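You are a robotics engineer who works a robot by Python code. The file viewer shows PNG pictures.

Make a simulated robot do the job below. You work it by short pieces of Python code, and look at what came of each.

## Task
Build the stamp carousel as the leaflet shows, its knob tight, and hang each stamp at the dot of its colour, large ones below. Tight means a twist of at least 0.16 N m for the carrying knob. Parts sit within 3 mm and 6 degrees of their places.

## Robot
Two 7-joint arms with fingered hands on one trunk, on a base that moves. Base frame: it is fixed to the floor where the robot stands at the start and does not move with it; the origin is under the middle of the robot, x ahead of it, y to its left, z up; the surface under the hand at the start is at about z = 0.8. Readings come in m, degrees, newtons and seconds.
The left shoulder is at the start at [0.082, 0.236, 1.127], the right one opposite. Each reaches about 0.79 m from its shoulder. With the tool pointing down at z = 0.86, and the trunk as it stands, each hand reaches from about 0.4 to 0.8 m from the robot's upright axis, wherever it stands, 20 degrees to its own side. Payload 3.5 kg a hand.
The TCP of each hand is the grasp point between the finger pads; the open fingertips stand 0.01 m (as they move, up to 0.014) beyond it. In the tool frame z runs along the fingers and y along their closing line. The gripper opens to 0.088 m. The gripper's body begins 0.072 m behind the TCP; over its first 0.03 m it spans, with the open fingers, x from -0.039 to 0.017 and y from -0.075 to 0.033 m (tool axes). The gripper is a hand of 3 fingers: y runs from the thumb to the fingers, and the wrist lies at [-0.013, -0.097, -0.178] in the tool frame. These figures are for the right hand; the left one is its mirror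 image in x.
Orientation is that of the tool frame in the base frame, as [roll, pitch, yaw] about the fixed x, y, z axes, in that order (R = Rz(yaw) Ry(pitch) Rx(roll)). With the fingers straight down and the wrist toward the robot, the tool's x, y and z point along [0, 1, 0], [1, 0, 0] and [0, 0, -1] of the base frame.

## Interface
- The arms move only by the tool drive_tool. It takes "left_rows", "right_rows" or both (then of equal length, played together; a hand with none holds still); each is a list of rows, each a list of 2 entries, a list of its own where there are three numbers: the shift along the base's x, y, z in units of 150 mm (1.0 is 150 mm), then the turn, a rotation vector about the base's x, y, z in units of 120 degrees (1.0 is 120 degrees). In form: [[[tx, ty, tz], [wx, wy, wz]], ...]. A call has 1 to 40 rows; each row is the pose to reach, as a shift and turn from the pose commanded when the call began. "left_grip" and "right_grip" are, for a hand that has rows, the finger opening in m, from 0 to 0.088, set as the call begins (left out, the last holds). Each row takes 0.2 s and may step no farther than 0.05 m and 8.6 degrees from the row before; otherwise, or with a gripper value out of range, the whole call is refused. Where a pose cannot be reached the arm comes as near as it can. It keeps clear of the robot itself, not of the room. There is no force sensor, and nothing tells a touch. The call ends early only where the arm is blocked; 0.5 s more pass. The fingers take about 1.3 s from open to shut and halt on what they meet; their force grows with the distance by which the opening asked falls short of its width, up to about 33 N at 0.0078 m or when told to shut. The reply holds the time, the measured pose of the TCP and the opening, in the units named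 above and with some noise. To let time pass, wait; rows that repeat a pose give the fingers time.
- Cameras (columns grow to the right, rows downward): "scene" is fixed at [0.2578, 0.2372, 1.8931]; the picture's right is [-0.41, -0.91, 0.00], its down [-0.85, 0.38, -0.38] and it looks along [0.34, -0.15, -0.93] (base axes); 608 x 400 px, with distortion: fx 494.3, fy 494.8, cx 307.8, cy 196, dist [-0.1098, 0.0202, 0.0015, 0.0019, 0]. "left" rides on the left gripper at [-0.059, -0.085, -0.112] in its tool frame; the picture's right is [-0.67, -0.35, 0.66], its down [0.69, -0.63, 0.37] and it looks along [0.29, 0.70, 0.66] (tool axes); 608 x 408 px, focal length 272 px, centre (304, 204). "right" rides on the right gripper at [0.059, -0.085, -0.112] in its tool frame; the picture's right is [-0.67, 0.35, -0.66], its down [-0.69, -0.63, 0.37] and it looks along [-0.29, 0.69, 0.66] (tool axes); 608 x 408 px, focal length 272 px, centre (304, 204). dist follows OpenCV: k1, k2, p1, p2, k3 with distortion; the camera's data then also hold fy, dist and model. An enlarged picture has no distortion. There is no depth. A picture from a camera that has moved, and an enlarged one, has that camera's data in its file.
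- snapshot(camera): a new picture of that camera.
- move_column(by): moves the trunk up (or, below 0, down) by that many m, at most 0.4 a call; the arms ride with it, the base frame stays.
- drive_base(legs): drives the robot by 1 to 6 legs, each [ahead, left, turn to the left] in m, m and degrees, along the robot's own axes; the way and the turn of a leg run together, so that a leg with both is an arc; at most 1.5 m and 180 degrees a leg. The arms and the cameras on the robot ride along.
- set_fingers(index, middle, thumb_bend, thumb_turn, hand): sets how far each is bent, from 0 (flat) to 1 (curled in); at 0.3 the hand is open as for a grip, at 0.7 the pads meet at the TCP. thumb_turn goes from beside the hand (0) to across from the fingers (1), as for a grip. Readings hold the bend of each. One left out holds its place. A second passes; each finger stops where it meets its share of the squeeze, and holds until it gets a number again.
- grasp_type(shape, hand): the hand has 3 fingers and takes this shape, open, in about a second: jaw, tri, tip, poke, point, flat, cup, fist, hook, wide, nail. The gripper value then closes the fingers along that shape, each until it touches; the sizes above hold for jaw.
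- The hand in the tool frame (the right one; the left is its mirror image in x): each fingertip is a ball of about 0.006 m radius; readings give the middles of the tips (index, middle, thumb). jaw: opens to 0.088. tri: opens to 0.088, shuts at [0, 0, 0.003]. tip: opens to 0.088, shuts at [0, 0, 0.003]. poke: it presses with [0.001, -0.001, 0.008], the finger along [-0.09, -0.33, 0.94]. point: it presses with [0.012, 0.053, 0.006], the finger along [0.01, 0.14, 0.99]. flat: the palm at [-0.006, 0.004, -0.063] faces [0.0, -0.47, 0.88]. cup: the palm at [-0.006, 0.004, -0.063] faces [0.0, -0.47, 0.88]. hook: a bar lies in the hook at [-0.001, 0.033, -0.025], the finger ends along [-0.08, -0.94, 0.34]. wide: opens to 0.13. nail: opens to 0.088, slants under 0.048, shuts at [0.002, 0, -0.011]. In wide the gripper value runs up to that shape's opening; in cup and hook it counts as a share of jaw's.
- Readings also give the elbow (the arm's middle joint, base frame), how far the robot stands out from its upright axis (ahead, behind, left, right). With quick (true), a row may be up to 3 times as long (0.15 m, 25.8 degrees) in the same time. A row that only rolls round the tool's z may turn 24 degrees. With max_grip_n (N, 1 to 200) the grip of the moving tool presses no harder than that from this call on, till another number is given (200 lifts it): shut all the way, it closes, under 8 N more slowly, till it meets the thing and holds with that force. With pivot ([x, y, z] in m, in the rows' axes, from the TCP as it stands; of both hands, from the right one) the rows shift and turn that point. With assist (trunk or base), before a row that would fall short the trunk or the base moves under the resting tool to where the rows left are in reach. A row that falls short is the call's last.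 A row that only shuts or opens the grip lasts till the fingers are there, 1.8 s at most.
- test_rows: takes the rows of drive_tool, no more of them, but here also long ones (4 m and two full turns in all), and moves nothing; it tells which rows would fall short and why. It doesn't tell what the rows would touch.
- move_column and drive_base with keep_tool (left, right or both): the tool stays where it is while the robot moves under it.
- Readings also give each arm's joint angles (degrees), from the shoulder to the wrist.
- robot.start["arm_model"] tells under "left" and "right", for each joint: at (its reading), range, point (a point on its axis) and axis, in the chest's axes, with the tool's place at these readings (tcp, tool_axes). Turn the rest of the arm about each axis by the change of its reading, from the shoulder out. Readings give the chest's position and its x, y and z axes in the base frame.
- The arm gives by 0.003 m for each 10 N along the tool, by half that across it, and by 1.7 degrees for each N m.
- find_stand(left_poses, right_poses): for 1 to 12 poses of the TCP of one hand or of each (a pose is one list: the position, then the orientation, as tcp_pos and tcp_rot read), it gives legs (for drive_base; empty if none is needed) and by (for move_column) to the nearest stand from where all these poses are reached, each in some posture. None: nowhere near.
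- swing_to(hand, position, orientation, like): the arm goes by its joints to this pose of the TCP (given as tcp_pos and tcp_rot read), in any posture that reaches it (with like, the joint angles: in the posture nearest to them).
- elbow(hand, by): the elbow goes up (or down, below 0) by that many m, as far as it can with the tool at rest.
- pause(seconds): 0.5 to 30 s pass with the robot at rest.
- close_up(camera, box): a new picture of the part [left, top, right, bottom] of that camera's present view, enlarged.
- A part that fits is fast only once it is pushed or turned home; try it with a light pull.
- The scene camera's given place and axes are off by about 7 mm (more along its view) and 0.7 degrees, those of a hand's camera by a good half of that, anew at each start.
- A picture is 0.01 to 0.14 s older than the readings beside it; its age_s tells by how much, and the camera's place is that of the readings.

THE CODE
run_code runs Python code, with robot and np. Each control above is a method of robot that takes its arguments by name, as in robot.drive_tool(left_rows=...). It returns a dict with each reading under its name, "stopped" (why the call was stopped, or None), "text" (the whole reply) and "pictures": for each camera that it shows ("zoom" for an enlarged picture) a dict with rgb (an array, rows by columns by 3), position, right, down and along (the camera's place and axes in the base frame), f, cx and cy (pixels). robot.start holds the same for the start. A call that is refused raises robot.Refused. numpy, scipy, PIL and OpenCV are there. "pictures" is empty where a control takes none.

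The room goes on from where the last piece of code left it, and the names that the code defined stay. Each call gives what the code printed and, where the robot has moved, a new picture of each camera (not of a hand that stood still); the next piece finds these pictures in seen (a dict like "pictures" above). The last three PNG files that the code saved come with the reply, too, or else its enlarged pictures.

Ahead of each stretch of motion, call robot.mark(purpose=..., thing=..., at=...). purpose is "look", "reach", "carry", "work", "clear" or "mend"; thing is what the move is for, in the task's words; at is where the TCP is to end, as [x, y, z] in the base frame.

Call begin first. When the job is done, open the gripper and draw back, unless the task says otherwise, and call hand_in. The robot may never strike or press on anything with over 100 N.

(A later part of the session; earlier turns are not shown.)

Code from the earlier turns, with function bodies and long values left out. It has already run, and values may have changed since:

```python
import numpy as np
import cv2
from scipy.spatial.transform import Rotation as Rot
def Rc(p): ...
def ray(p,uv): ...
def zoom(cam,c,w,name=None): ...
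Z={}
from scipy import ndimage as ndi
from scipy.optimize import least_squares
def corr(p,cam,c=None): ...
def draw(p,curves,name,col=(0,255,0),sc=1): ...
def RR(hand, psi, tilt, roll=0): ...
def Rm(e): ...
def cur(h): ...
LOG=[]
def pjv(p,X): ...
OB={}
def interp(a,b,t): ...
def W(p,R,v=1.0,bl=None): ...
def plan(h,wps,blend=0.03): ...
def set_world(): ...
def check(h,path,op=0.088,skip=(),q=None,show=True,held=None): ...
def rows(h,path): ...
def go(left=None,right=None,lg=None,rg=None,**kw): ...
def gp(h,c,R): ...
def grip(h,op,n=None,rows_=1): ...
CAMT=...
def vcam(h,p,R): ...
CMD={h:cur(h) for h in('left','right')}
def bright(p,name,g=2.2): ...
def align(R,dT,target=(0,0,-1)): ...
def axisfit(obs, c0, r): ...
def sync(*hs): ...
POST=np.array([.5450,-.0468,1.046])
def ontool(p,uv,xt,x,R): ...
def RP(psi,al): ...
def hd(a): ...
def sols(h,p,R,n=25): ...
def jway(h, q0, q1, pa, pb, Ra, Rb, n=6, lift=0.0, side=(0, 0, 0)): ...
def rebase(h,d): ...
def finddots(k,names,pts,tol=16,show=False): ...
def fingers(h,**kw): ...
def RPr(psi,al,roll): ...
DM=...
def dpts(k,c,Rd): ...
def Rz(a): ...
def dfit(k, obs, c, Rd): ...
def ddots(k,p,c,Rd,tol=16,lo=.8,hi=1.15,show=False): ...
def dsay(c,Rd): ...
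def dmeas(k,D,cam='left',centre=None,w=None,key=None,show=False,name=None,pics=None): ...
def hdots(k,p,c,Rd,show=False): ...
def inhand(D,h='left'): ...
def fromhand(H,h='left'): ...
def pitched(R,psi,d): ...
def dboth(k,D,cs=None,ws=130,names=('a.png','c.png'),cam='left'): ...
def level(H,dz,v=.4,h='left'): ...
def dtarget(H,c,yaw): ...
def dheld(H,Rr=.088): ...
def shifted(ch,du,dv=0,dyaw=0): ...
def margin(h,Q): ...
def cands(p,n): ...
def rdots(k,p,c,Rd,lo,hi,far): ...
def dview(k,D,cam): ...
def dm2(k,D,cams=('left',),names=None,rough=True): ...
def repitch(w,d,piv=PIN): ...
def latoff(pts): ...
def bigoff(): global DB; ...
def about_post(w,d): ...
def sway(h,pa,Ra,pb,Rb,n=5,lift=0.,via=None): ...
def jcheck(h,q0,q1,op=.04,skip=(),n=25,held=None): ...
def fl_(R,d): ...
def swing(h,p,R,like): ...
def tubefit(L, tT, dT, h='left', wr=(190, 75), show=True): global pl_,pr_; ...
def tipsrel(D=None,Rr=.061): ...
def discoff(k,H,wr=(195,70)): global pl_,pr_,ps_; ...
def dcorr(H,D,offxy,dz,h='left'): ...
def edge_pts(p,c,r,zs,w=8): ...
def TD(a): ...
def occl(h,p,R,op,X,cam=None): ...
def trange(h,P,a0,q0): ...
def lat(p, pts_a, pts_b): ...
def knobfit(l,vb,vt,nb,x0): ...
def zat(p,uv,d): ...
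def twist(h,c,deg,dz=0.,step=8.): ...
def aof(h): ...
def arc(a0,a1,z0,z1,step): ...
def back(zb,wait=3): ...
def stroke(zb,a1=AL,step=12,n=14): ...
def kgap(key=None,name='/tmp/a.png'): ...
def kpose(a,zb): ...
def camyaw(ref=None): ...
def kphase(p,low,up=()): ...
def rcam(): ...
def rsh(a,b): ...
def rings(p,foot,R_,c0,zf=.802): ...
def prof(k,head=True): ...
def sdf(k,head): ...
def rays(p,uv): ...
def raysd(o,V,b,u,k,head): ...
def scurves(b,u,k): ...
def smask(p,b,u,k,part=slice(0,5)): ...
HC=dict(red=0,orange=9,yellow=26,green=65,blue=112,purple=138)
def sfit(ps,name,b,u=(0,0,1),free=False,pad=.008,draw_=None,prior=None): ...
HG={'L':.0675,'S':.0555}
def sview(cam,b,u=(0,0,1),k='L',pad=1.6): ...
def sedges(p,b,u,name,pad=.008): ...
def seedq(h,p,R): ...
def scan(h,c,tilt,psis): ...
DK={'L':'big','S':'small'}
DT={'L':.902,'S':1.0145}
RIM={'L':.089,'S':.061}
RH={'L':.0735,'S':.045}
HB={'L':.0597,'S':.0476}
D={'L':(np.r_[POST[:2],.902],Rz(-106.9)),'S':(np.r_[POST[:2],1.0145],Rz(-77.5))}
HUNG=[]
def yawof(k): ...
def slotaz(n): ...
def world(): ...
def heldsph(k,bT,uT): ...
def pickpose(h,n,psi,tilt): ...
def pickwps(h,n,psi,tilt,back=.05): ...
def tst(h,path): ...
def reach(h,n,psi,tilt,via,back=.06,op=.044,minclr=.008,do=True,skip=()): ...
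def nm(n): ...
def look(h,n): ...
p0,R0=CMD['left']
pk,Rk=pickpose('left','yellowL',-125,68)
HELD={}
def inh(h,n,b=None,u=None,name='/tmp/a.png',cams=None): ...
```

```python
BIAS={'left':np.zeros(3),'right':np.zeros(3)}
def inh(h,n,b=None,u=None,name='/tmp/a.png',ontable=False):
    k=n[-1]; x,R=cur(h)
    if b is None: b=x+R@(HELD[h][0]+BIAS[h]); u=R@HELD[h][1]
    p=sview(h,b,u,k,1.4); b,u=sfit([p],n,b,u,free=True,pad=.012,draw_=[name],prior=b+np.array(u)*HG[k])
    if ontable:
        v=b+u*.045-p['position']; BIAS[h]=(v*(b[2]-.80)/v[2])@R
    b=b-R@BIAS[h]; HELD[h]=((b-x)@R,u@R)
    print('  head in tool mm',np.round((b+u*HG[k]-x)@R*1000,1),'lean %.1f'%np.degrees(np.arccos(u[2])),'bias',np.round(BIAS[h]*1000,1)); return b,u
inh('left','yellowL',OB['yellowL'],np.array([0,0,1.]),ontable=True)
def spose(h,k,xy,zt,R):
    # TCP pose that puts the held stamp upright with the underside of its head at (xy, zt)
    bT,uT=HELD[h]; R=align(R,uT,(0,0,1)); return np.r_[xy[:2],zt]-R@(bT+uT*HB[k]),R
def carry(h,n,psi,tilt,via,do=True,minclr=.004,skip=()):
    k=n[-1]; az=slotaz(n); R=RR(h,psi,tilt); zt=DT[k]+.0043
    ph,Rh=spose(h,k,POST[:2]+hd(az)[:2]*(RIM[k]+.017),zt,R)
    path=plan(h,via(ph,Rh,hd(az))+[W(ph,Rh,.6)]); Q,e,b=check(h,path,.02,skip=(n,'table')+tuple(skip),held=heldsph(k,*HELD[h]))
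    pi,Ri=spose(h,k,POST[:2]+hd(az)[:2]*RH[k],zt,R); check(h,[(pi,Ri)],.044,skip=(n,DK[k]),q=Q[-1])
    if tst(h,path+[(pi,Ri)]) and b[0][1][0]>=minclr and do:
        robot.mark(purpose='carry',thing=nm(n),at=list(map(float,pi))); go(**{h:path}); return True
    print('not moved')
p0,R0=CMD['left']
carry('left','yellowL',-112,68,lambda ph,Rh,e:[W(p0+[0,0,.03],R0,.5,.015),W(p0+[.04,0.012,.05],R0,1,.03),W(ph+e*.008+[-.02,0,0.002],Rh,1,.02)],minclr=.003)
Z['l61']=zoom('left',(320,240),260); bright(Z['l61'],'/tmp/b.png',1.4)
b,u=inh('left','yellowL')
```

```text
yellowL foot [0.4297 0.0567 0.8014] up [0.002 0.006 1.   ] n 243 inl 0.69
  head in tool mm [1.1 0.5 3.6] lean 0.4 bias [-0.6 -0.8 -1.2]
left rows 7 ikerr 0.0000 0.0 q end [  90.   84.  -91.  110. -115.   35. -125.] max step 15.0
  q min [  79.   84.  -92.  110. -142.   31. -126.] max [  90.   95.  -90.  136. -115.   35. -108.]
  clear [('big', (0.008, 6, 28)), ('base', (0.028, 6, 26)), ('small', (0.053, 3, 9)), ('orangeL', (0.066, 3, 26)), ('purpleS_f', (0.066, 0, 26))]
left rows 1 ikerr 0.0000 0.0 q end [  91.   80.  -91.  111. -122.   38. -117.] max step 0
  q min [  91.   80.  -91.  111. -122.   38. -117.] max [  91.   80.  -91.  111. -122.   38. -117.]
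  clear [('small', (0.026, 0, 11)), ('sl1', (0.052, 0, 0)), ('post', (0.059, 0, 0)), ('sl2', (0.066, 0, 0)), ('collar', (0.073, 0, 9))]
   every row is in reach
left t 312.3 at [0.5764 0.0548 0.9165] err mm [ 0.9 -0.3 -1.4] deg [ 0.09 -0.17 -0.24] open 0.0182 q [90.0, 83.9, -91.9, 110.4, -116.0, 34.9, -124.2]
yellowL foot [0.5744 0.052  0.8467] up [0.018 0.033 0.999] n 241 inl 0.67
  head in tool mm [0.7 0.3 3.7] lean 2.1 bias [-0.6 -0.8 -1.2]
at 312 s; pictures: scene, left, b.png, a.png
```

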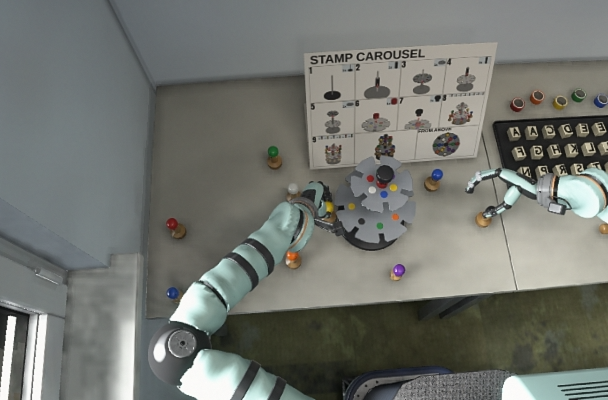

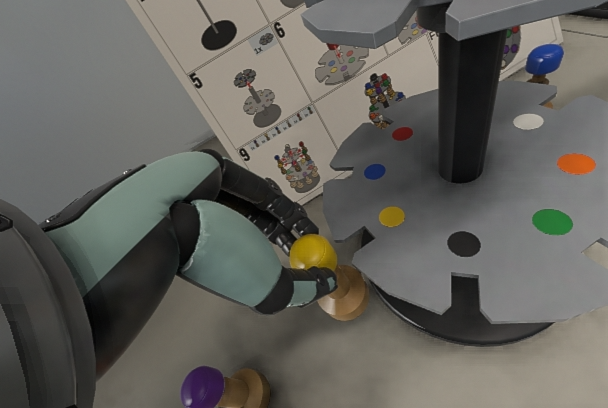

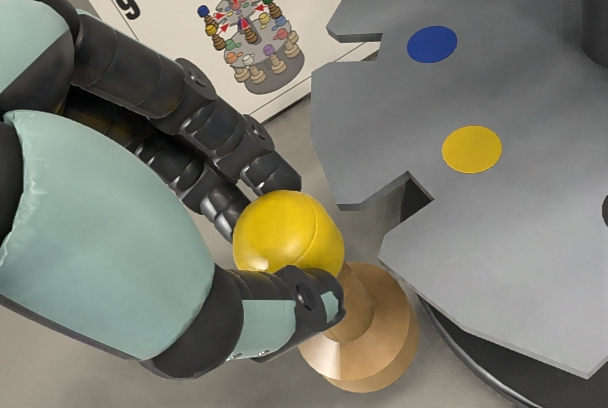

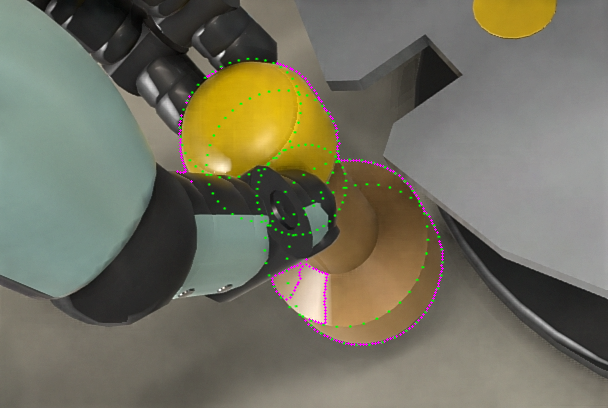

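```python
def disc(k,cam):
    full=corr(robot.snapshot(camera=cam)['pictures'][cam],cam); kk=DK[k]; P=dpts(kk,*D[k]); uv=pjv(full,P); ok=(uv>5).all(1)&(uv<[603,403 if cam!='scene' else 395]).all(1); lo,hi=uv[ok].min(0),uv[ok].max(0)
    p=corr(zoom(cam,(lo+hi)/2,min(600,max(102,(hi[0]-lo[0])+70,((hi[1]-lo[1])+60)*1.5))),cam); c,Rd=D[k]
    for lo_,hi_,far in((.65,1.4,2.2),(.8,1.25,1)):
        F=rdots(kk,p,c,Rd,lo_,hi_,far)
        if len(F)<3: print('too few dots',list(F)); return None
        idx=[DM[kk]['cols'].index(n) for n in F]; U=np.array(list(F.values()))
        def un(x): return c+x[:3],Rot.from_rotvec(x[3:]).as_matrix()@Rd
        def res(x):
            c2,R2=un(x); return np.r_[(pjv(p,dpts(kk,c2,R2)[idx])-U).ravel(),R2[:2,2]*(3 if len(F)>3 else 40)]
        s=least_squares(res,np.zeros(6),x_scale=[.001]*3+[.01]*3,loss='cauchy',f_scale=.4); c,Rd=un(s.x)
    print(list(F),'res',np.round(np.abs(s.fun).max(),2),end=' '); dsay(c,Rd); return c,Rd
Dm=disc('L','left')
def indisc(Dm,n,X):
    cols=DM[DK[n[-1]]]['cols']; return (X-Dm[0])@(Dm[1]@Rz(cols.index(n[:-1])*360/len(cols)))
p=sview('left',b,u,'L',1.4)
def onplane(p,uv,Dm):
    o,v=ray(p,uv); nz=Dm[1][:,2]; return o+v*((Dm[0]-o)@nz)/(v@nz)
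for uv in[(426,36),(461,74),(360,78),(393,124),(327,81),(384,157)]: print(uv,np.round(indisc(Dm,'yellowL',onplane(p,uv,Dm))*1000,1))
print('neck',np.round(indisc(Dm,'yellowL',b+u*.0533)*1000,1),'head underside',np.round(indisc(Dm,'yellowL',b+u*HB['L'])*1000,1))
```

```text
['red', 'blue', 'yellow', 'green', 'orange'] res 0.04 centre [ 0.5457 -0.0469  0.9002] yaw -106.6 normal [ 0.0008 -0.0018  1.    ] tilt 0.12
(426, 36) [68.3 -4.4 -0. ]
(461, 74) [68.4  6.1  0. ]
(360, 78) [82.8 -5.  -0. ]
(393, 124) [83.4  6.5 -0. ]
(327, 81) [87.9 -8.6 -0. ]
(384, 157) [88.2 10.7 -0. ]
neck [105.   -0.5  -1.8] head underside [105.2  -0.6   4.6]
at 312 s; pictures: 756_zoom.png, 758_zoom.png
```

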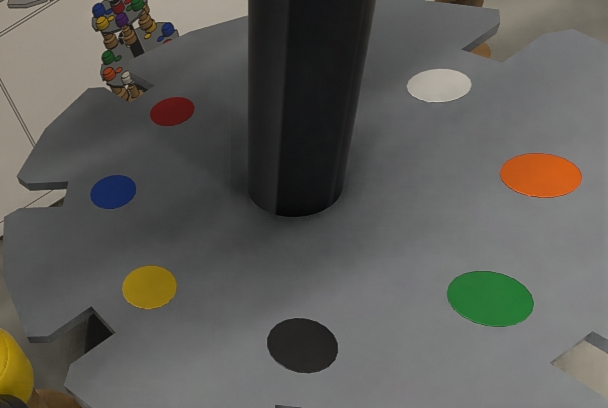

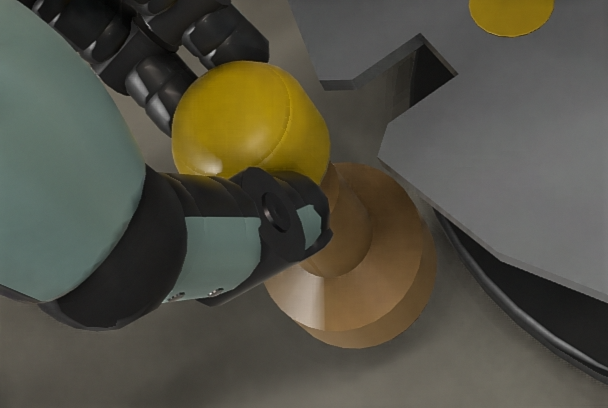

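```python
RH['L']=.0735
def slotframe(Dm,n):
    cols=DM[DK[n[-1]]]['cols']; return Dm[1]@Rz(cols.index(n[:-1])*360/len(cols))
def inspath(h,n,Dm,zend=.0018,rend=None):
    k=n[-1]; x,R=cur(h); p0,R0=CMD[h]; F=slotframe(Dm,n); bT,uT=HELD[h]; pT=bT+uT*HB[k]
    dR=align(R,uT,Dm[1][:,2])@R.T; R1=dR@R0; off=(p0+R0@pT)-(x+R@pT)
    P=lambda r_,z_:Dm[0]+F@[r_,0,z_]+off-R1@pT; re=RH[k] if rend is None else rend
    return [W(P(RIM[k]+.008,.0043),R1,.35,.004),W(P(re+.004,.004),R1,.35,.002),W(P(re,zend),R1,.15)]
def status(h,n):
    k=n[-1]; Dm=disc(k,h); b,u=inh(h,n)
    if Dm is None: return None,None
    D[k]=(np.r_[POST[:2],DT[k]],Rz(np.degrees(np.arctan2(Dm[1][1,0],Dm[1][0,0]))))
    t=indisc(Dm,n,b+u*HB[k]); print('  head underside in slot frame mm',np.round(t*1000,1)); return Dm,t
go(left=plan('left',inspath('left','yellowL',Dm),.004))
Dm,t=status('left','yellowL'); bright(zoom('left',(320,240),220),'/tmp/b.png',1.4)
```

```text
left t 313.6 at [0.5652 0.025  0.9139] err mm [-0.5  0.6 -1.2] deg [-0.25  0.04 -0.3 ] open 0.0185 q [96.2, 80.9, -95.3, 113.3, -124.1, 39.5, -115.4]
['red', 'blue', 'yellow', 'green', 'orange'] res 0.05 centre [ 0.5469 -0.0463  0.9015] yaw -106.4 normal [0.0049 0.0023 1.    ] tilt 0.31
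yellowL foot [0.5555 0.0055 0.8507] up [0.148 0.293 0.945] n 80 inl 0.55
  head in tool mm [0.8 0.9 0.6] lean 19.2 bias [-0.6 -0.8 -1.2]
  head underside in slot frame mm [71.5  2.1  4.5]
at 314 s; pictures: scene, left, a.png, b.png
```

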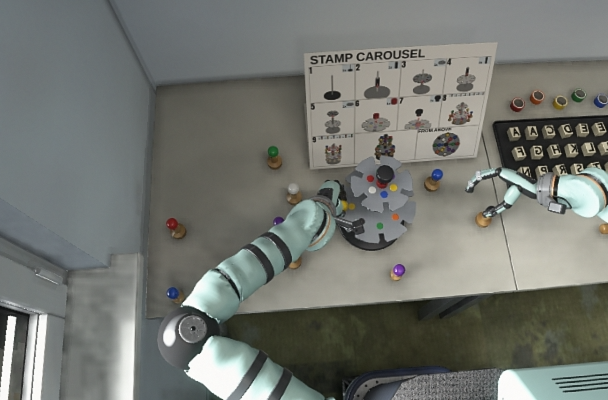

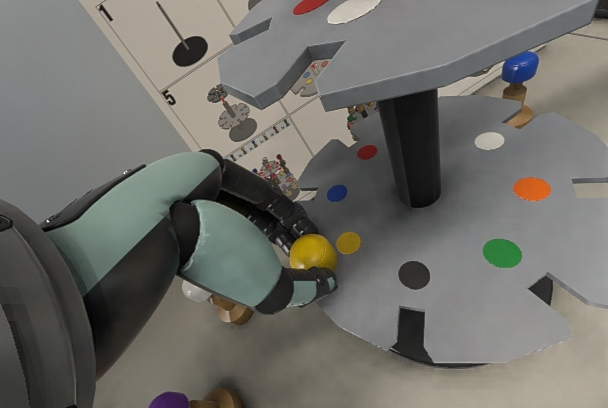

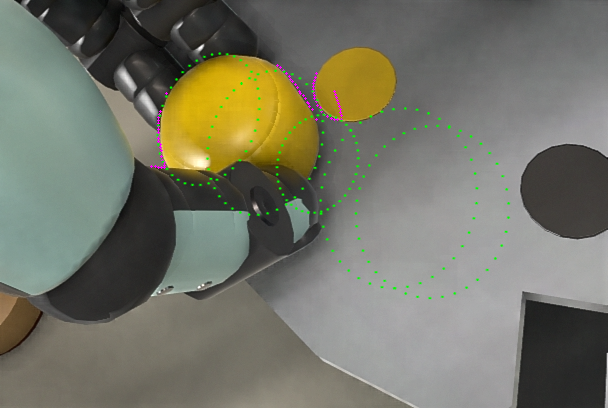

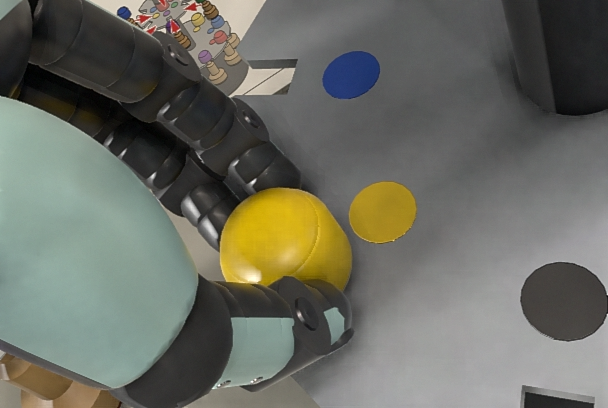

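```python
xh,Rh=np.array(LOG[-2]['left_tcp_pos']),Rm(LOG[-2]['left_tcp_rot']); HELD['left']=((b-xh)@Rh,u@Rh)
def status(h,n):
    k=n[-1]; Dm=disc(k,h)
    if Dm is None: return None,None
    x,R=cur(h); b=x+R@HELD[h][0]; u=R@HELD[h][1]
    D[k]=(np.r_[POST[:2],DT[k]],Rz(np.degrees(np.arctan2(Dm[1][1,0],Dm[1][0,0]))))
    t=indisc(Dm,n,b+u*HB[k]); print('  head underside in slot frame mm',np.round(t*1000,1))
    p=sview(h,b,u,k,1.4); p['rgb']=(255*np.clip(p['rgb']/255*1.3,0,1)).astype(np.uint8); draw(p,scurves(b+R@BIAS[h],u,k)[3:],'/tmp/a.png'); return Dm,t
Dm,t=status('left','yellowL')
bright(zoom('right',(190,200),130),'/tmp/b.png',1.2)
```

```text
['red', 'blue', 'yellow', 'green', 'orange'] res 0.04 centre [ 0.5461 -0.0464  0.9009] yaw -106.6 normal [ 0.0032 -0.0007  1.    ] tilt 0.19
  head underside in slot frame mm [73.2  1.9  1.5]
at 314 s; pictures: a.png, b.png
```

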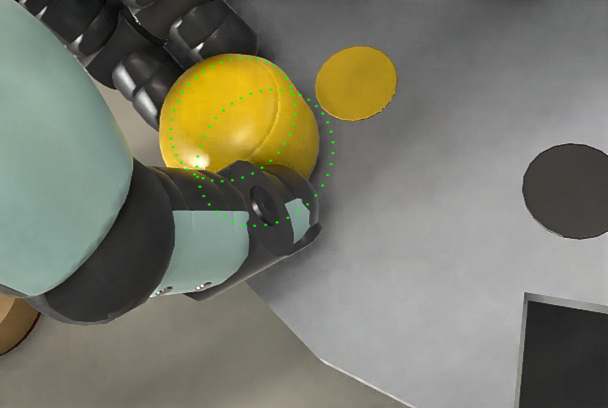

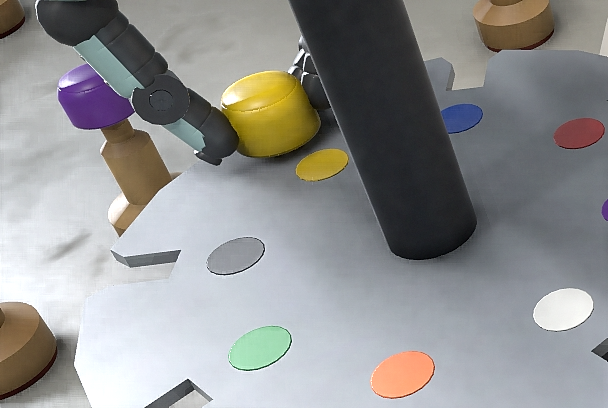

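```python
def fixp(p,cam):
    if cam!='scene':
        v=vcam(cam,*cur(cam)); p=dict(p); p.update({k:v[k] for k in('position','right','down','along')})
    return corr(p,cam)
r=robot.snapshot(camera='left'); v=vcam('left',*cur('left')); pp=r['pictures']['left']; print(np.array(pp['position'])-v['position'],np.array(pp['along'])-v['along'],np.array(pp['right'])-v['right'],list(r.keys()))
SC=corr(robot.snapshot(camera='scene')['pictures']['scene'],'scene')
def fullcam(cam): return SC if cam=='scene' else corr(vcam(cam,*cur(cam)),cam)
def sview(cam,b,u=(0,0,1),k='L',pad=1.6):
    uv=pjv(fullcam(cam),np.concatenate(scurves(np.array(b),np.array(u,float),k))); lo,hi=uv.min(0),uv.max(0)
    return fixp(zoom(cam,(lo+hi)/2,min(500,max(102,(hi[0]-lo[0])*pad,(hi[1]-lo[1])*1.5*pad))),cam)
def disc(k,cam,D0=None):
    kk=DK[k]; c,Rd=D0 or D[k]; uv=pjv(fullcam(cam),dpts(kk,c,Rd)); ok=(uv>5).all(1)&(uv<[603,403 if cam!='scene' else 395]).all(1)
    if ok.sum()<3: print('disc out of view'); return None
    lo,hi=uv[ok].min(0),uv[ok].max(0)
    p=fixp(zoom(cam,(lo+hi)/2,min(600,max(102,(hi[0]-lo[0])+70,((hi[1]-lo[1])+60)*1.5))),cam); Z['disc']=p
    for lo_,hi_,far in((.65,1.4,2.2),(.8,1.25,1)):
        F=rdots(kk,p,c,Rd,lo_,hi_,far)
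        if len(F)<3: print('too few dots',list(F)); return None
        idx=[DM[kk]['cols'].index(n) for n in F]; U=np.array(list(F.values()))
        def un(x): return c+x[:3],Rot.from_rotvec(x[3:]).as_matrix()@Rd
        def res(x):
            c2,R2=un(x); return np.r_[(pjv(p,dpts(kk,c2,R2)[idx])-U).ravel(),R2[:2,2]*(3 if len(F)>3 else 40)]
        s=least_squares(res,np.zeros(6),x_scale=[.001]*3+[.01]*3,loss='cauchy',f_scale=.4); c,Rd=un(s.x)
    print(list(F),'res',np.round(np.abs(s.fun).max(),2),end=' '); dsay(c,Rd); return c,Rd
def headfit(p,n,Dm,pts=None):
    # head of a stamp that rests on the disc: its place in the slot's frame, from its outline
    k=n[-1]; F=slotframe(Dm,n); u=F[:,2]; b=Dm[0]+F@[RH[k],0,-HB[k]]
    e=sedges(p,b,u,n,.005) if pts is None else np.array(pts); near=ndi.distance_transform_edt(smask(p,b,u,k,slice(3,5))==0); px=p['f']/np.linalg.norm(b+u*.065-p['position'])
    e=e[near[np.clip(e[:,1].astype(int),0,near.shape[0]-1),e[:,0].astype(int)]<.004*px]; o,V=rays(p,e)
    x=np.zeros(2)
    for fs in(1,.3): s=least_squares(lambda x:raysd(o,V,b+F[:,:2]@x,u,k,True)*1000,x,x_scale=.001,loss='cauchy',f_scale=fs); x=s.x
    print(' ',n,'head at r %.1f side %.1f mm'%((RH[k]+x[0])*1000,x[1]*1000),'n',len(e),'inl %.2f'%np.mean(np.abs(s.fun)<.4)); return b+F[:,:2]@x,u
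Dm=disc('L','left'); x,R=cur('left')
p=sview('left',x+R@HELD['left'][0],k='L',pad=1.4); bb,uu=headfit(p,'yellowL',Dm); draw(p,scurves(bb,uu,'L')[3:],'/tmp/a.png')
Dr=disc('L','right'); p=sview('right',bb,k='L',pad=1.4); bb,uu=headfit(p,'yellowL',Dr); draw(p,scurves(bb,uu,'L')[3:],'/tmp/b.png')
```

```text
[0.0026 0.0004 0.0015] [-0.0077 -0.0004 -0.0003] [0.0024 0.0004 0.0043] ['stopped', 'text', 'taken', 'pictures']
['red', 'blue', 'yellow', 'green', 'orange'] res 0.09 centre [ 0.5442 -0.0469  0.8998] yaw -106.6 normal [-0.0027 -0.0007  1.    ] tilt 0.16
  yellowL head at r 73.7 side -4.5 mm n 53 inl 0.36
['purple', 'red', 'blue', 'yellow', 'orange'] res 2.85 centre [ 0.5444 -0.0457  0.8998] yaw -106.5 normal [0.0034 0.0043 1.    ] tilt 0.31
  yellowL head at r 77.4 side -1.7 mm n 84 inl 0.56
at 314 s; pictures: a.png, b.png
```

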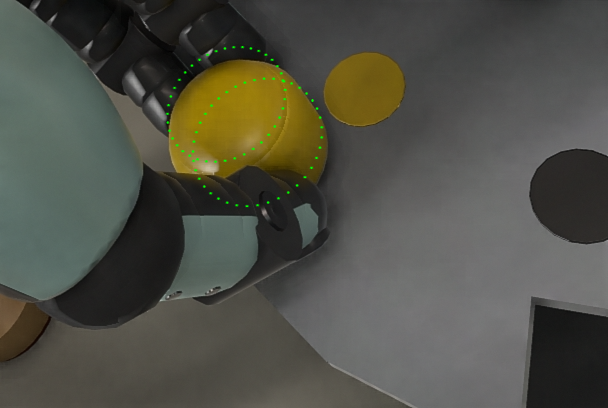

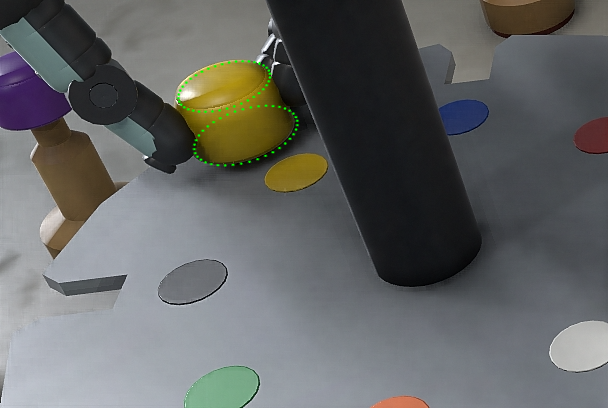

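```python
def release(h,n,up=.045,extra=()):
    p0,R0=CMD[h]; pe=p0-R0[:,2]*up
    robot.mark(purpose='clear',thing=nm(n),at=list(map(float,pe)))
    r=go(**{h:[(p0+[0,0,-.0005],R0)]*3+plan(h,[W(pe,R0,.6)]+list(extra)),h[0]+'g':.042})
    if n not in HUNG: HUNG.append(n)
    world(); return r
r=release('left','yellowL')
print(CAMT['left'])
pp=r['pictures']['left']; x,R=cur('left'); print((np.array(pp['position'])-x)@R,Rc(pp)@R)
for c,f in(('left','/tmp/a.png'),('right','/tmp/b.png')):
    Dm=disc('L',c); p=sview(c,OB['yellowL'],k='L',pad=1.4); bb,uu=headfit(p,'yellowL',Dm); draw(p,scurves(bb,uu,'L')[3:],f)
```

```text
left t 316.5 at [0.5712 0.0406 0.9566] err mm [-0.1  2.2 -0.9] deg [-0.21  0.13 -0.24] open 0.0417 q [100.5, 85.0, -94.3, 113.1, -113.7, 42.4, -125.7]
(array([-0.059, -0.085, -0.112]), array([[-0.67, -0.35,  0.66],
       [ 0.69, -0.63,  0.37],
       [ 0.29,  0.7 ,  0.66]]))
Traceback (most recent call last):
  File "code192", line 9, in <module>
    pp=r['pictures']['left']; x,R=cur('left'); print((np.array(pp['position'])-x)@R,Rc(pp)@R)
       ~~~~~~~~~~~~~^^^^^^^^
KeyError: 'left'
at 316 s; pictures: scene, left
```

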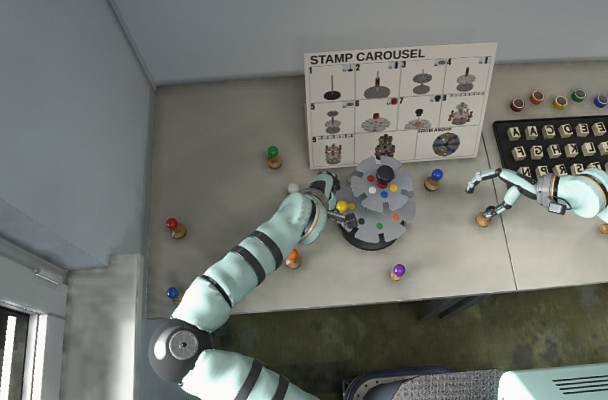

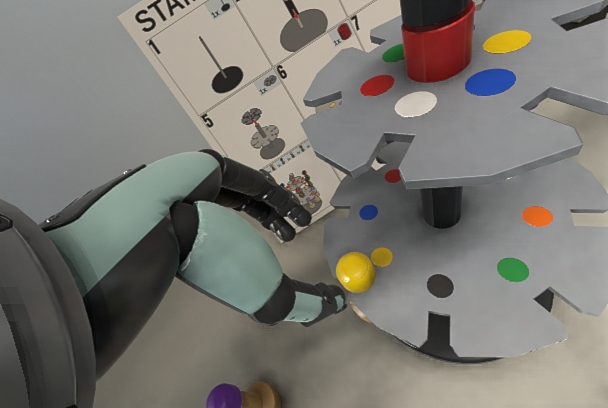

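```python
for h in('left','right'):
    Ps=[(np.array(d[h+'_tcp_pos']),Rm(d[h+'_tcp_rot'])) for d in LOG if h+'_tcp_pos' in d]; cs=[];As=[]
    for k,p in Z.items():
        if k[0]!=h[0] or k=='disc' or p.get('dist') is not None: continue
        e=[np.linalg.norm(x+R@CAMT[h][0]-p['position'])+.2*np.linalg.norm(CAMT[h][1]@R.T-Rc(p)) for x,R in Ps]; i=int(np.argmin(e))
        if e[i]<.012: x,R=Ps[i]; cs.append((np.array(p['position'])-x)@R); As.append(Rc(p)@R)
    U_,_,V_=np.linalg.svd(np.mean(As,0)); print(h,len(cs),np.mean(cs,0),np.std(cs,0),U_@V_)
    p=robot.start['pictures'][h]; x,R=np.array(robot.start[h+'_tcp_pos']),Rm(robot.start[h+'_tcp_rot']); print('start',(np.array(p['position'])-x)@R,Rc(p)@R)
    CAMT[h]=(np.mean(cs,0),U_@V_)
for c,f in(('left','/tmp/a.png'),('right','/tmp/b.png')):
    Dm=disc('L',c); p=sview(c,OB['yellowL'],k='L',pad=1.4); bb,uu=headfit(p,'yellowL',Dm); draw(p,scurves(bb,uu,'L')[3:],f)
```

```text
left 56 [-0.0588 -0.0848 -0.1122] [0.0012 0.0011 0.0011] [[-0.6696 -0.3486  0.6558]
 [ 0.6859 -0.629   0.366 ]
 [ 0.2849  0.6949  0.6603]]
start [-0.0598 -0.0844 -0.1121] [[-0.6694 -0.3498  0.6553]
 [ 0.6869 -0.6275  0.3667]
 [ 0.2829  0.6956  0.6604]]
right 60 [ 0.0588 -0.0848 -0.1121] [0.0005 0.0007 0.0005] [[-0.6694  0.3485 -0.656 ]
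 [-0.6861 -0.6286  0.3662]
 [-0.2848  0.6952  0.66  ]]
start [ 0.0583 -0.0854 -0.1117] [[-0.6697  0.3484 -0.6558]
 [-0.6859 -0.6287  0.3664]
 [-0.2847  0.6952  0.66  ]]
['red', 'blue', 'green', 'orange'] res 1.74 centre [ 0.5453 -0.0464  0.9008] yaw -107.3 normal [ 0.0022 -0.0037  1.    ] tilt 0.25
  yellowL head at r 73.7 side 0.9 mm n 172 inl 0.34
['purple', 'red', 'blue', 'orange'] res 0.85 centre [ 0.5465 -0.0446  0.8991] yaw -107.7 normal [-0.0089  0.0059  0.9999] tilt 0.61
  yellowL head at r 74.0 side 1.9 mm n 151 inl 0.56
at 316 s; pictures: a.png, b.png
```

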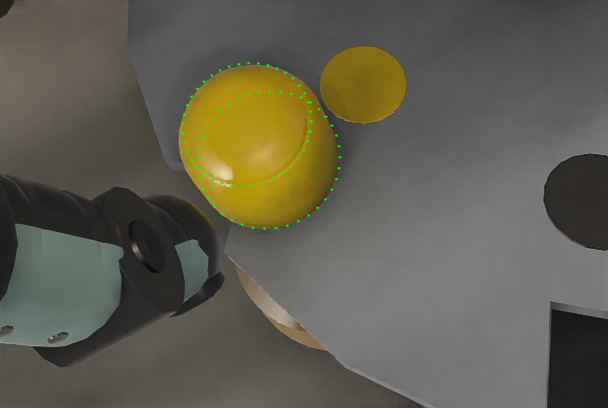

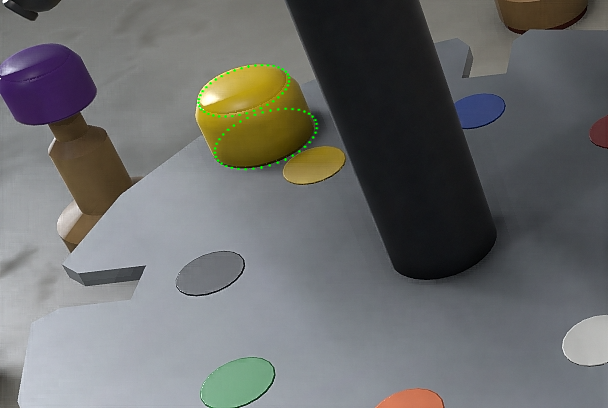

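```python
D['L']=(D['L'][0],Rz(-107.2)); world()
p0,R0=CMD['left']; pk,Rk=pickpose('left','greenL',-55,66)
t=reach('left','greenL',-55,66,[W(p0+[.06,.045,.0],interp((p0,R0),(p0,Rk),.35)[1],1,.05)],back=.06)
```

```text
left rows 12 ikerr 0.0000 0.0 q end [  91.   59.  -96.   67. -136.   56.  -82.] max step 8.0
  q min [  91.   59.  -96.   67. -136.   43. -124.] max [ 100.   85.  -94.  112. -115.   60.  -82.]
  clear [('yellowL', (0.034, 0, 2)), ('small', (0.035, 0, 6)), ('big', (0.044, 0, 1)), ('whiteL', (0.052, 6, 2)), ('table', (0.058, 11, 1))]
   every row is in reach
left t 319.6 at [0.7714 0.104  0.8725] err mm [-0.2  0.4  0.6] deg [ 0.1  -0.15 -0.02] open 0.043 q [91.2, 60.4, -96.0, 68.9, -137.1, 56.6, -81.6]
greenL foot [0.772 0.105 0.8  ] up [0. 0. 1.] n 226 inl 0.66
head in tool [2.1 1.1 3.5]
at 320 s; pictures: scene, left, a.png
```

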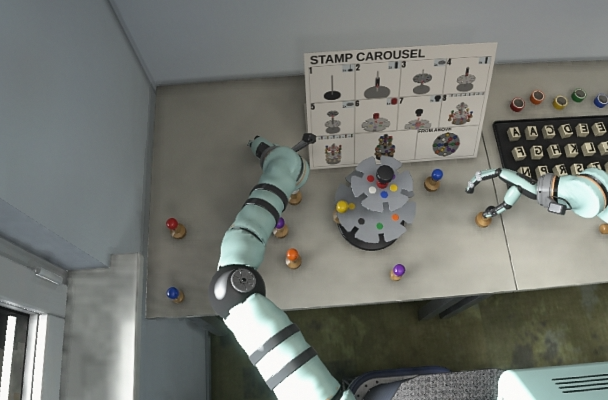

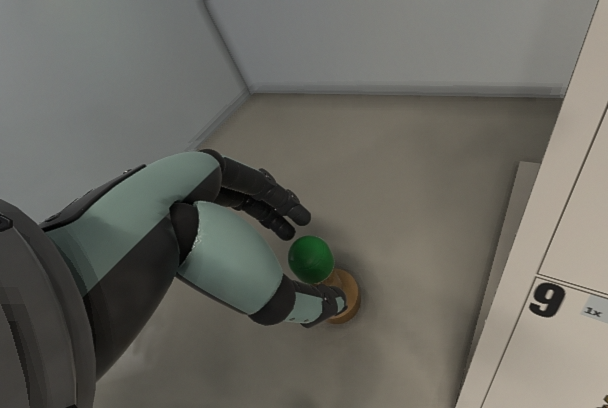

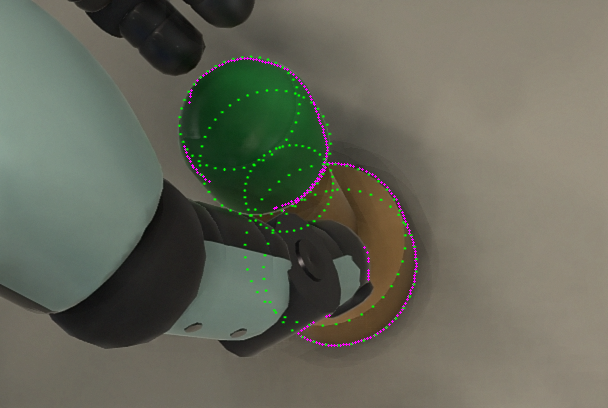

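```python
def take(h,n,t):
    p0,R0=CMD[h]; d=np.array(t)-[.0015 if h=='left' else -.0015,.0005,.003]
    if np.abs(d).max()>.002: go(**{h:[(p0+R0@d,R0)],h[0]+'g':.036})
    grip(h,0.0,10); b=OB.pop(n); set_world(); return inh(h,n,b,np.array([0,0,1.]),name='/tmp/c.png',ontable=True)
def mid(R0,R1,t): return interp((np.zeros(3),R0),(np.zeros(3),R1),t)[1]
def hover(h,n):
    Dm,t=status(h,n) if False else (disc(n[-1],h),None); b,u=inh(h,n)
    if Dm is not None: t=indisc(Dm,n,b+u*HB[n[-1]]); print('  head underside in slot frame mm',np.round(t*1000,1))
    return Dm,t
take('left','greenL',t)
p0,R0=CMD['left']
if carry('left','greenL',-17,66,lambda ph,Rh,e:[W(p0+[0,0,.04],R0,.6,.02),W(p0+[-.05,0,.10],R0,1,.04),W([.58,.115,.975],mid(R0,Rh,.4),1,.06),W(ph+e*.02+[0.012,.045,.008],Rh,1,.03)]):
    Dm,t=hover('left','greenL')
```

```text
left t 321.1 at [0.7715 0.104  0.8724] err mm [-0.1  0.4  0.5] deg [ 0.1  -0.15 -0.02] open 0.019 q [91.2, 60.4, -96.0, 68.9, -137.1, 56.6, -81.6]
[[-0.0046, 0.0142, 0.0029], [0.0093, 0.0133, 0.0031], [0.0005, -0.017, 0.0023]] [0.63, 0.62, 0.6, 1.0]
greenL foot [0.7712 0.1031 0.8026] up [-0.004  0.022  1.   ] n 183 inl 0.84
  head in tool mm [2.9 1.3 4.1] lean 1.3 bias [-1.2 -1.5 -2.3]
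left rows 13 ikerr 0.0000 0.0 q end [ 115.   39. -103.  116. -140.  128.  -27.] max step 12.0
  q min [  92.   39. -106.   68. -152.   57.  -85.] max [ 116.   78.  -96.  128. -134.  130.  -27.]
  clear [('big', (0.008, 12, 28)), ('whiteL', (0.013, 4, 26)), ('purpleS', (0.018, 12, 26)), ('base', (0.028, 12, 26)), ('purpleL', (0.031, 5, 26))]
left rows 1 ikerr 0.0000 0.0 q end [ 116.   39. -105.  110. -139.  124.  -31.] max step 0
  q min [ 116.   39. -105.  110. -139.  124.  -31.] max [ 116.   39. -105.  110. -139.  124.  -31.]
  clear [('small', (0.026, 0, 11)), ('sl1', (0.053, 0, 0)), ('post', (0.06, 0, 0)), ('yellowL', (0.062, 0, 0)), ('sl2', (0.067, 0, 0))]
   every row is in reach
left t 324.9 at [ 0.4455 -0.0179  0.9186] err mm [ 1.1 -0.9 -0.4] deg [-0.07 -0.05 -0.12] open 0.0194 q [115.6, 39.0, -103.4, 116.8, -139.8, 127.2, -26.2]
['purple', 'red', 'yellow', 'green', 'orange'] res 0.13 centre [ 0.5444 -0.0459  0.9012] yaw -107.2 normal [0.0011 0.0004 1.    ] tilt 0.07
greenL foot [ 0.4506 -0.0178  0.8447] up [-0.077  0.037  0.996] n 177 inl 0.69
  head in tool mm [4.6 3.8 8.1] lean 4.9 bias [-1.2 -1.5 -2.3]
  head underside in slot frame mm [103.2  -1.3   0.3]
at 325 s; pictures: scene, left, c.png, a.png
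```

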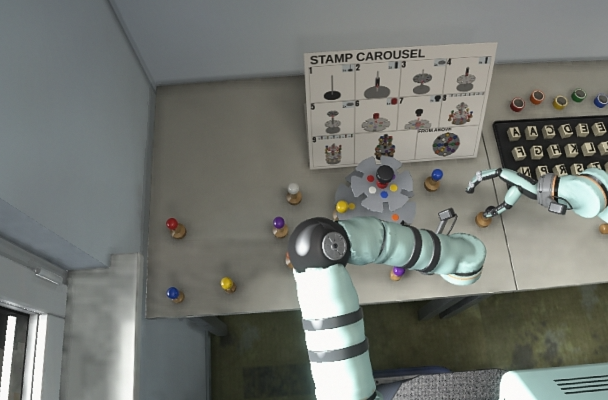

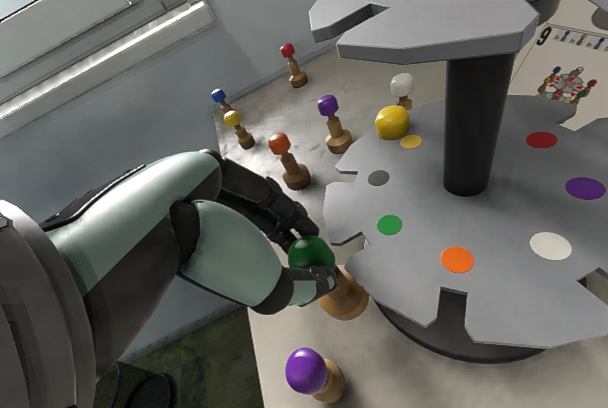

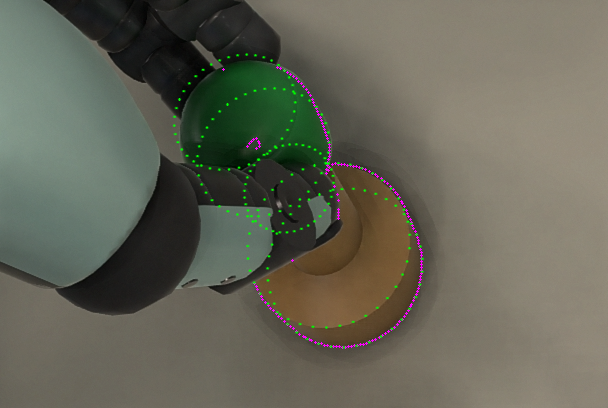

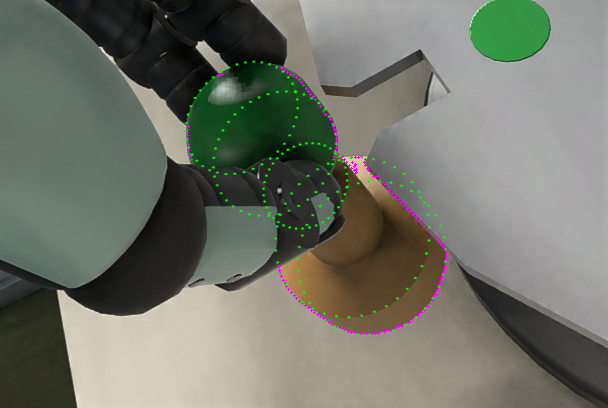

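```python
def inh(h,n,b=None,u=None,name='/tmp/a.png',ontable=False):
    k=n[-1]; x,R=cur(h); head=n[:-1] in HC
    if b is None: b=x+R@HELD[h][0]; u=R@HELD[h][1]
    u=np.array(u,float); c=b+u*HG[k]; cT=(c-x)@R; cT[1]=.0003; c0=cT.copy(); uT=u@R; p=sview(h,b,u,k,1.4)
    for it,fs in enumerate((1.5,.5,.25)):
        u=R@uT; b=x+R@cT-u*HG[k]; e=sedges(p,b,u,n,.011 if it==0 else .004)
        if n in EXTRA: e=np.r_[e,EXTRA[n]]
        o,V=rays(p,e); e1=np.cross(uT,[0,1,0]); e1/=np.linalg.norm(e1); e2=np.cross(uT,e1)
        def un(y): v=uT+y[3]*e1+y[4]*e2; return cT+y[:3],v/np.linalg.norm(v)
        def res(y):
            cc,v=un(y); return np.r_[raysd(o,V,x+R@(cc-v*HG[k]),R@v,k,head or n in EXTRA)*1000,np.tile((cc-c0)*1000*([.02,.25,.02] if head else [.12,.25,.12]),40)]
        s=least_squares(res,np.zeros(5),x_scale=[.001]*3+[.03]*2,loss='cauchy',f_scale=fs,max_nfev=30); cT,uT=un(s.x)
    u=R@uT; b=x+R@cT-u*HG[k]; HELD[h]=(cT-uT*HG[k],uT)
    q=dict(p); q['rgb']=(255*np.clip(p['rgb']/255*1.3,0,1)).astype(np.uint8)
    for a in e: cv2.circle(q['rgb'],(int(a[0]),int(a[1])),1,(255,0,255),-1)
    if name: draw(q,scurves(b,u,k),name)
    print('  head in tool mm',np.round(cT*1000,1),'lean %.1f'%np.degrees(np.arccos(u[2])),'foot',np.round(b,4),'inl %.2f'%np.mean(np.abs(s.fun[:len(e)])<.4),len(e)); return b,u
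EXTRA={}; BIAS={'left':np.zeros(3),'right':np.zeros(3)}
HELD['left']=(np.array([.0021,.0003,.0034])-HELD['left'][1]*HG['L'],HELD['left'][1])
Dm,t=hover('left','greenL')
```

```text
['purple', 'red', 'yellow', 'green', 'orange'] res 0.14 centre [ 0.5444 -0.0459  0.9012] yaw -107.2 normal [0.0011 0.0004 1.    ] tilt 0.07
  head in tool mm [3.2 0.4 5. ] lean 5.1 foot [ 0.4507 -0.0178  0.8455] inl 0.63 175
  head underside in slot frame mm [103.1   1.9   3.7]
at 325 s; pictures: a.png
```

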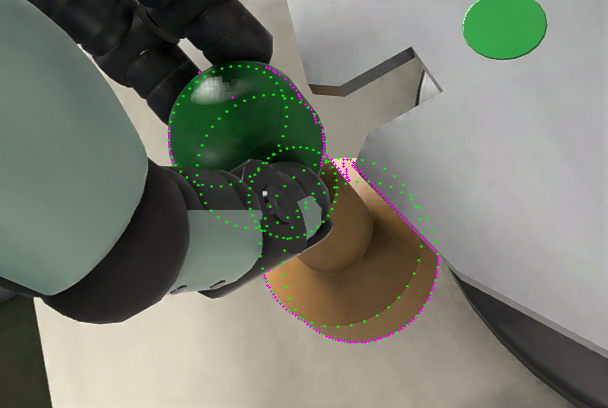

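```python
def insert(h,n,Dm,**kw):
    path=plan(h,inspath(h,n,Dm,**kw),.004); Q,e,b=check(h,path,.044,skip=(n,DK[n[-1]]))
    if b[0][1][0]<.003: print('not moved'); return None,None
    go(**{h:path}); return status(h,n)
Dm,t=insert('left','greenL',Dm)
bright(zoom('right',(180,225),130),'/tmp/b.png',1.2)
```

```text
left rows 5 ikerr 0.0000 0.0 q end [ 117.   40. -106.  108. -133.  119.  -33.] max step 3.0
  q min [ 116.   39. -106.  108. -138.  119.  -33.] max [ 117.   40. -104.  116. -133.  126.  -27.]
  clear [('small', (0.02, 4, 11)), ('purpleS', (0.051, 0, 2)), ('sl1', (0.056, 4, 0)), ('yellowL', (0.062, 4, 0)), ('post', (0.063, 4, 0))]
left t 326.4 at [ 0.4764 -0.0236  0.9159] err mm [ 1.9  0.5 -1.1] deg [-0.01  0.04 -0.16] open 0.0194 q [115.4, 41.1, -102.8, 109.3, -136.6, 124.6, -36.1]
['purple', 'red', 'yellow', 'green', 'orange'] res 0.37 centre [ 0.5449 -0.0457  0.9006] yaw -107.6 normal [0.0104 0.0011 0.9999] tilt 0.60
  head underside in slot frame mm [73.6 -0.7  1. ]
at 326 s; pictures: scene, left, a.png, b.png
```

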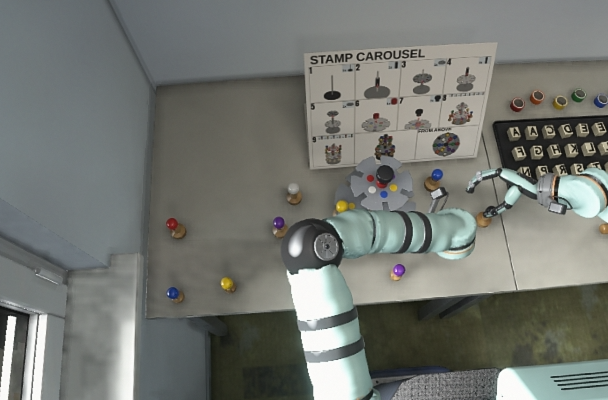

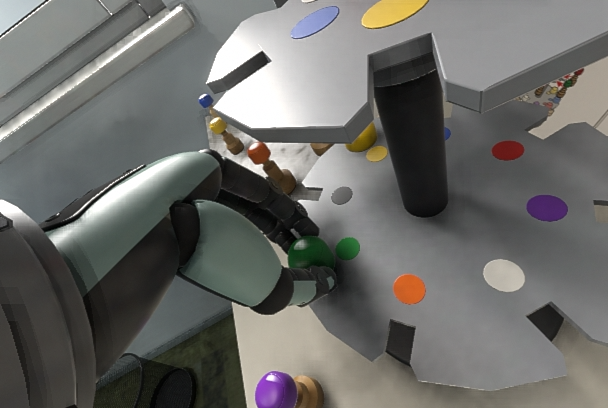

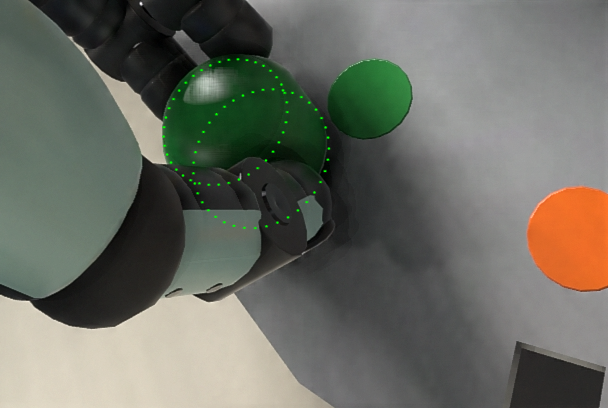

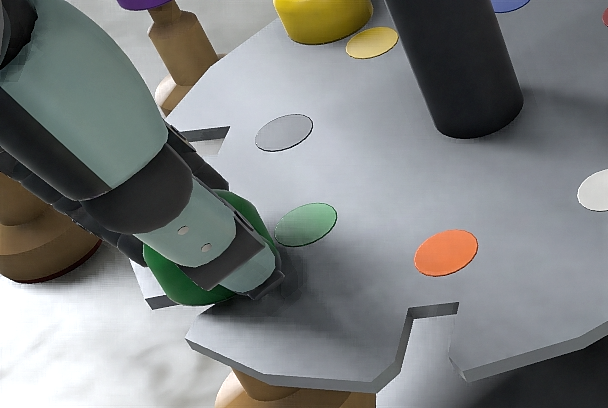

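```python
def turnpath(h,n,Dm,deg,hand=.6,nr=7):
    k=n[-1]; x,R=cur(h); p0,R0=CMD[h]; pT=HELD[h][0]+HELD[h][1]*HB[k]; c=np.r_[(Dm[0]+p0-x)[:2],0]; s0=p0+R0@pT-c
    s=np.r_[.35,.75,np.ones(nr-4),.75,.35]; s=np.cumsum(s)/s.sum(); out=[]
    for t in list(s)+[1-.7/abs(deg)]:
        R1=Rz(deg*hand*min(1,t+1e-9) if t!=1-.7/abs(deg) else deg*hand)@R0; out.append((c+Rz(deg*t)@s0-R1@pT,R1))
    return out
def turn(h,n,Dm,deg,hand=.6):
    k=n[-1]; path=turnpath(h,n,Dm,deg,hand,max(5,int(abs(deg)/6.5)+1)); Q,e,b=check(h,path,.044,skip=[n,DK[k]]+[m for m in HUNG if m[-1]==k])
    if b[0][1][0]<.004 or not tst(h,path): print('not moved'); return None,None
    robot.mark(purpose='work',thing=('large' if k=='L' else 'small')+' disc',at=list(map(float,path[-1][0]))); go(**{h:path})
    D[k]=(D[k][0],Rz(deg-np.sign(deg)*.7)@D[k][1]); world(); return status(h,n)
Dm,t=turn('left','greenL',Dm,-42)
bright(zoom('right',(185,160),260),'/tmp/b.png',1.2)
```

```text
left rows 8 ikerr 0.0000 0.0 q end [ 119.   56. -112.  122. -144.  103.  -45.] max step 4.0
  q min [ 116.   42. -112.  110. -144.  103.  -46.] max [ 119.   56. -104.  122. -136.  123.  -36.]
  clear [('small', (0.018, 6, 12)), ('knob', (0.047, 6, 16)), ('sl1', (0.051, 6, 2)), ('collar', (0.054, 6, 16)), ('post', (0.058, 6, 2))]
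   every row is in reach
left t 328.4 at [0.5079 0.0166 0.9153] err mm [ 1.4  0.7 -1.7] deg [0.14 0.05 0.17] open 0.0194 q [115.9, 56.2, -108.2, 122.6, -146.5, 107.5, -47.9]
too few dots ['green', 'orange']
at 328 s; pictures: scene, left, b.png
```

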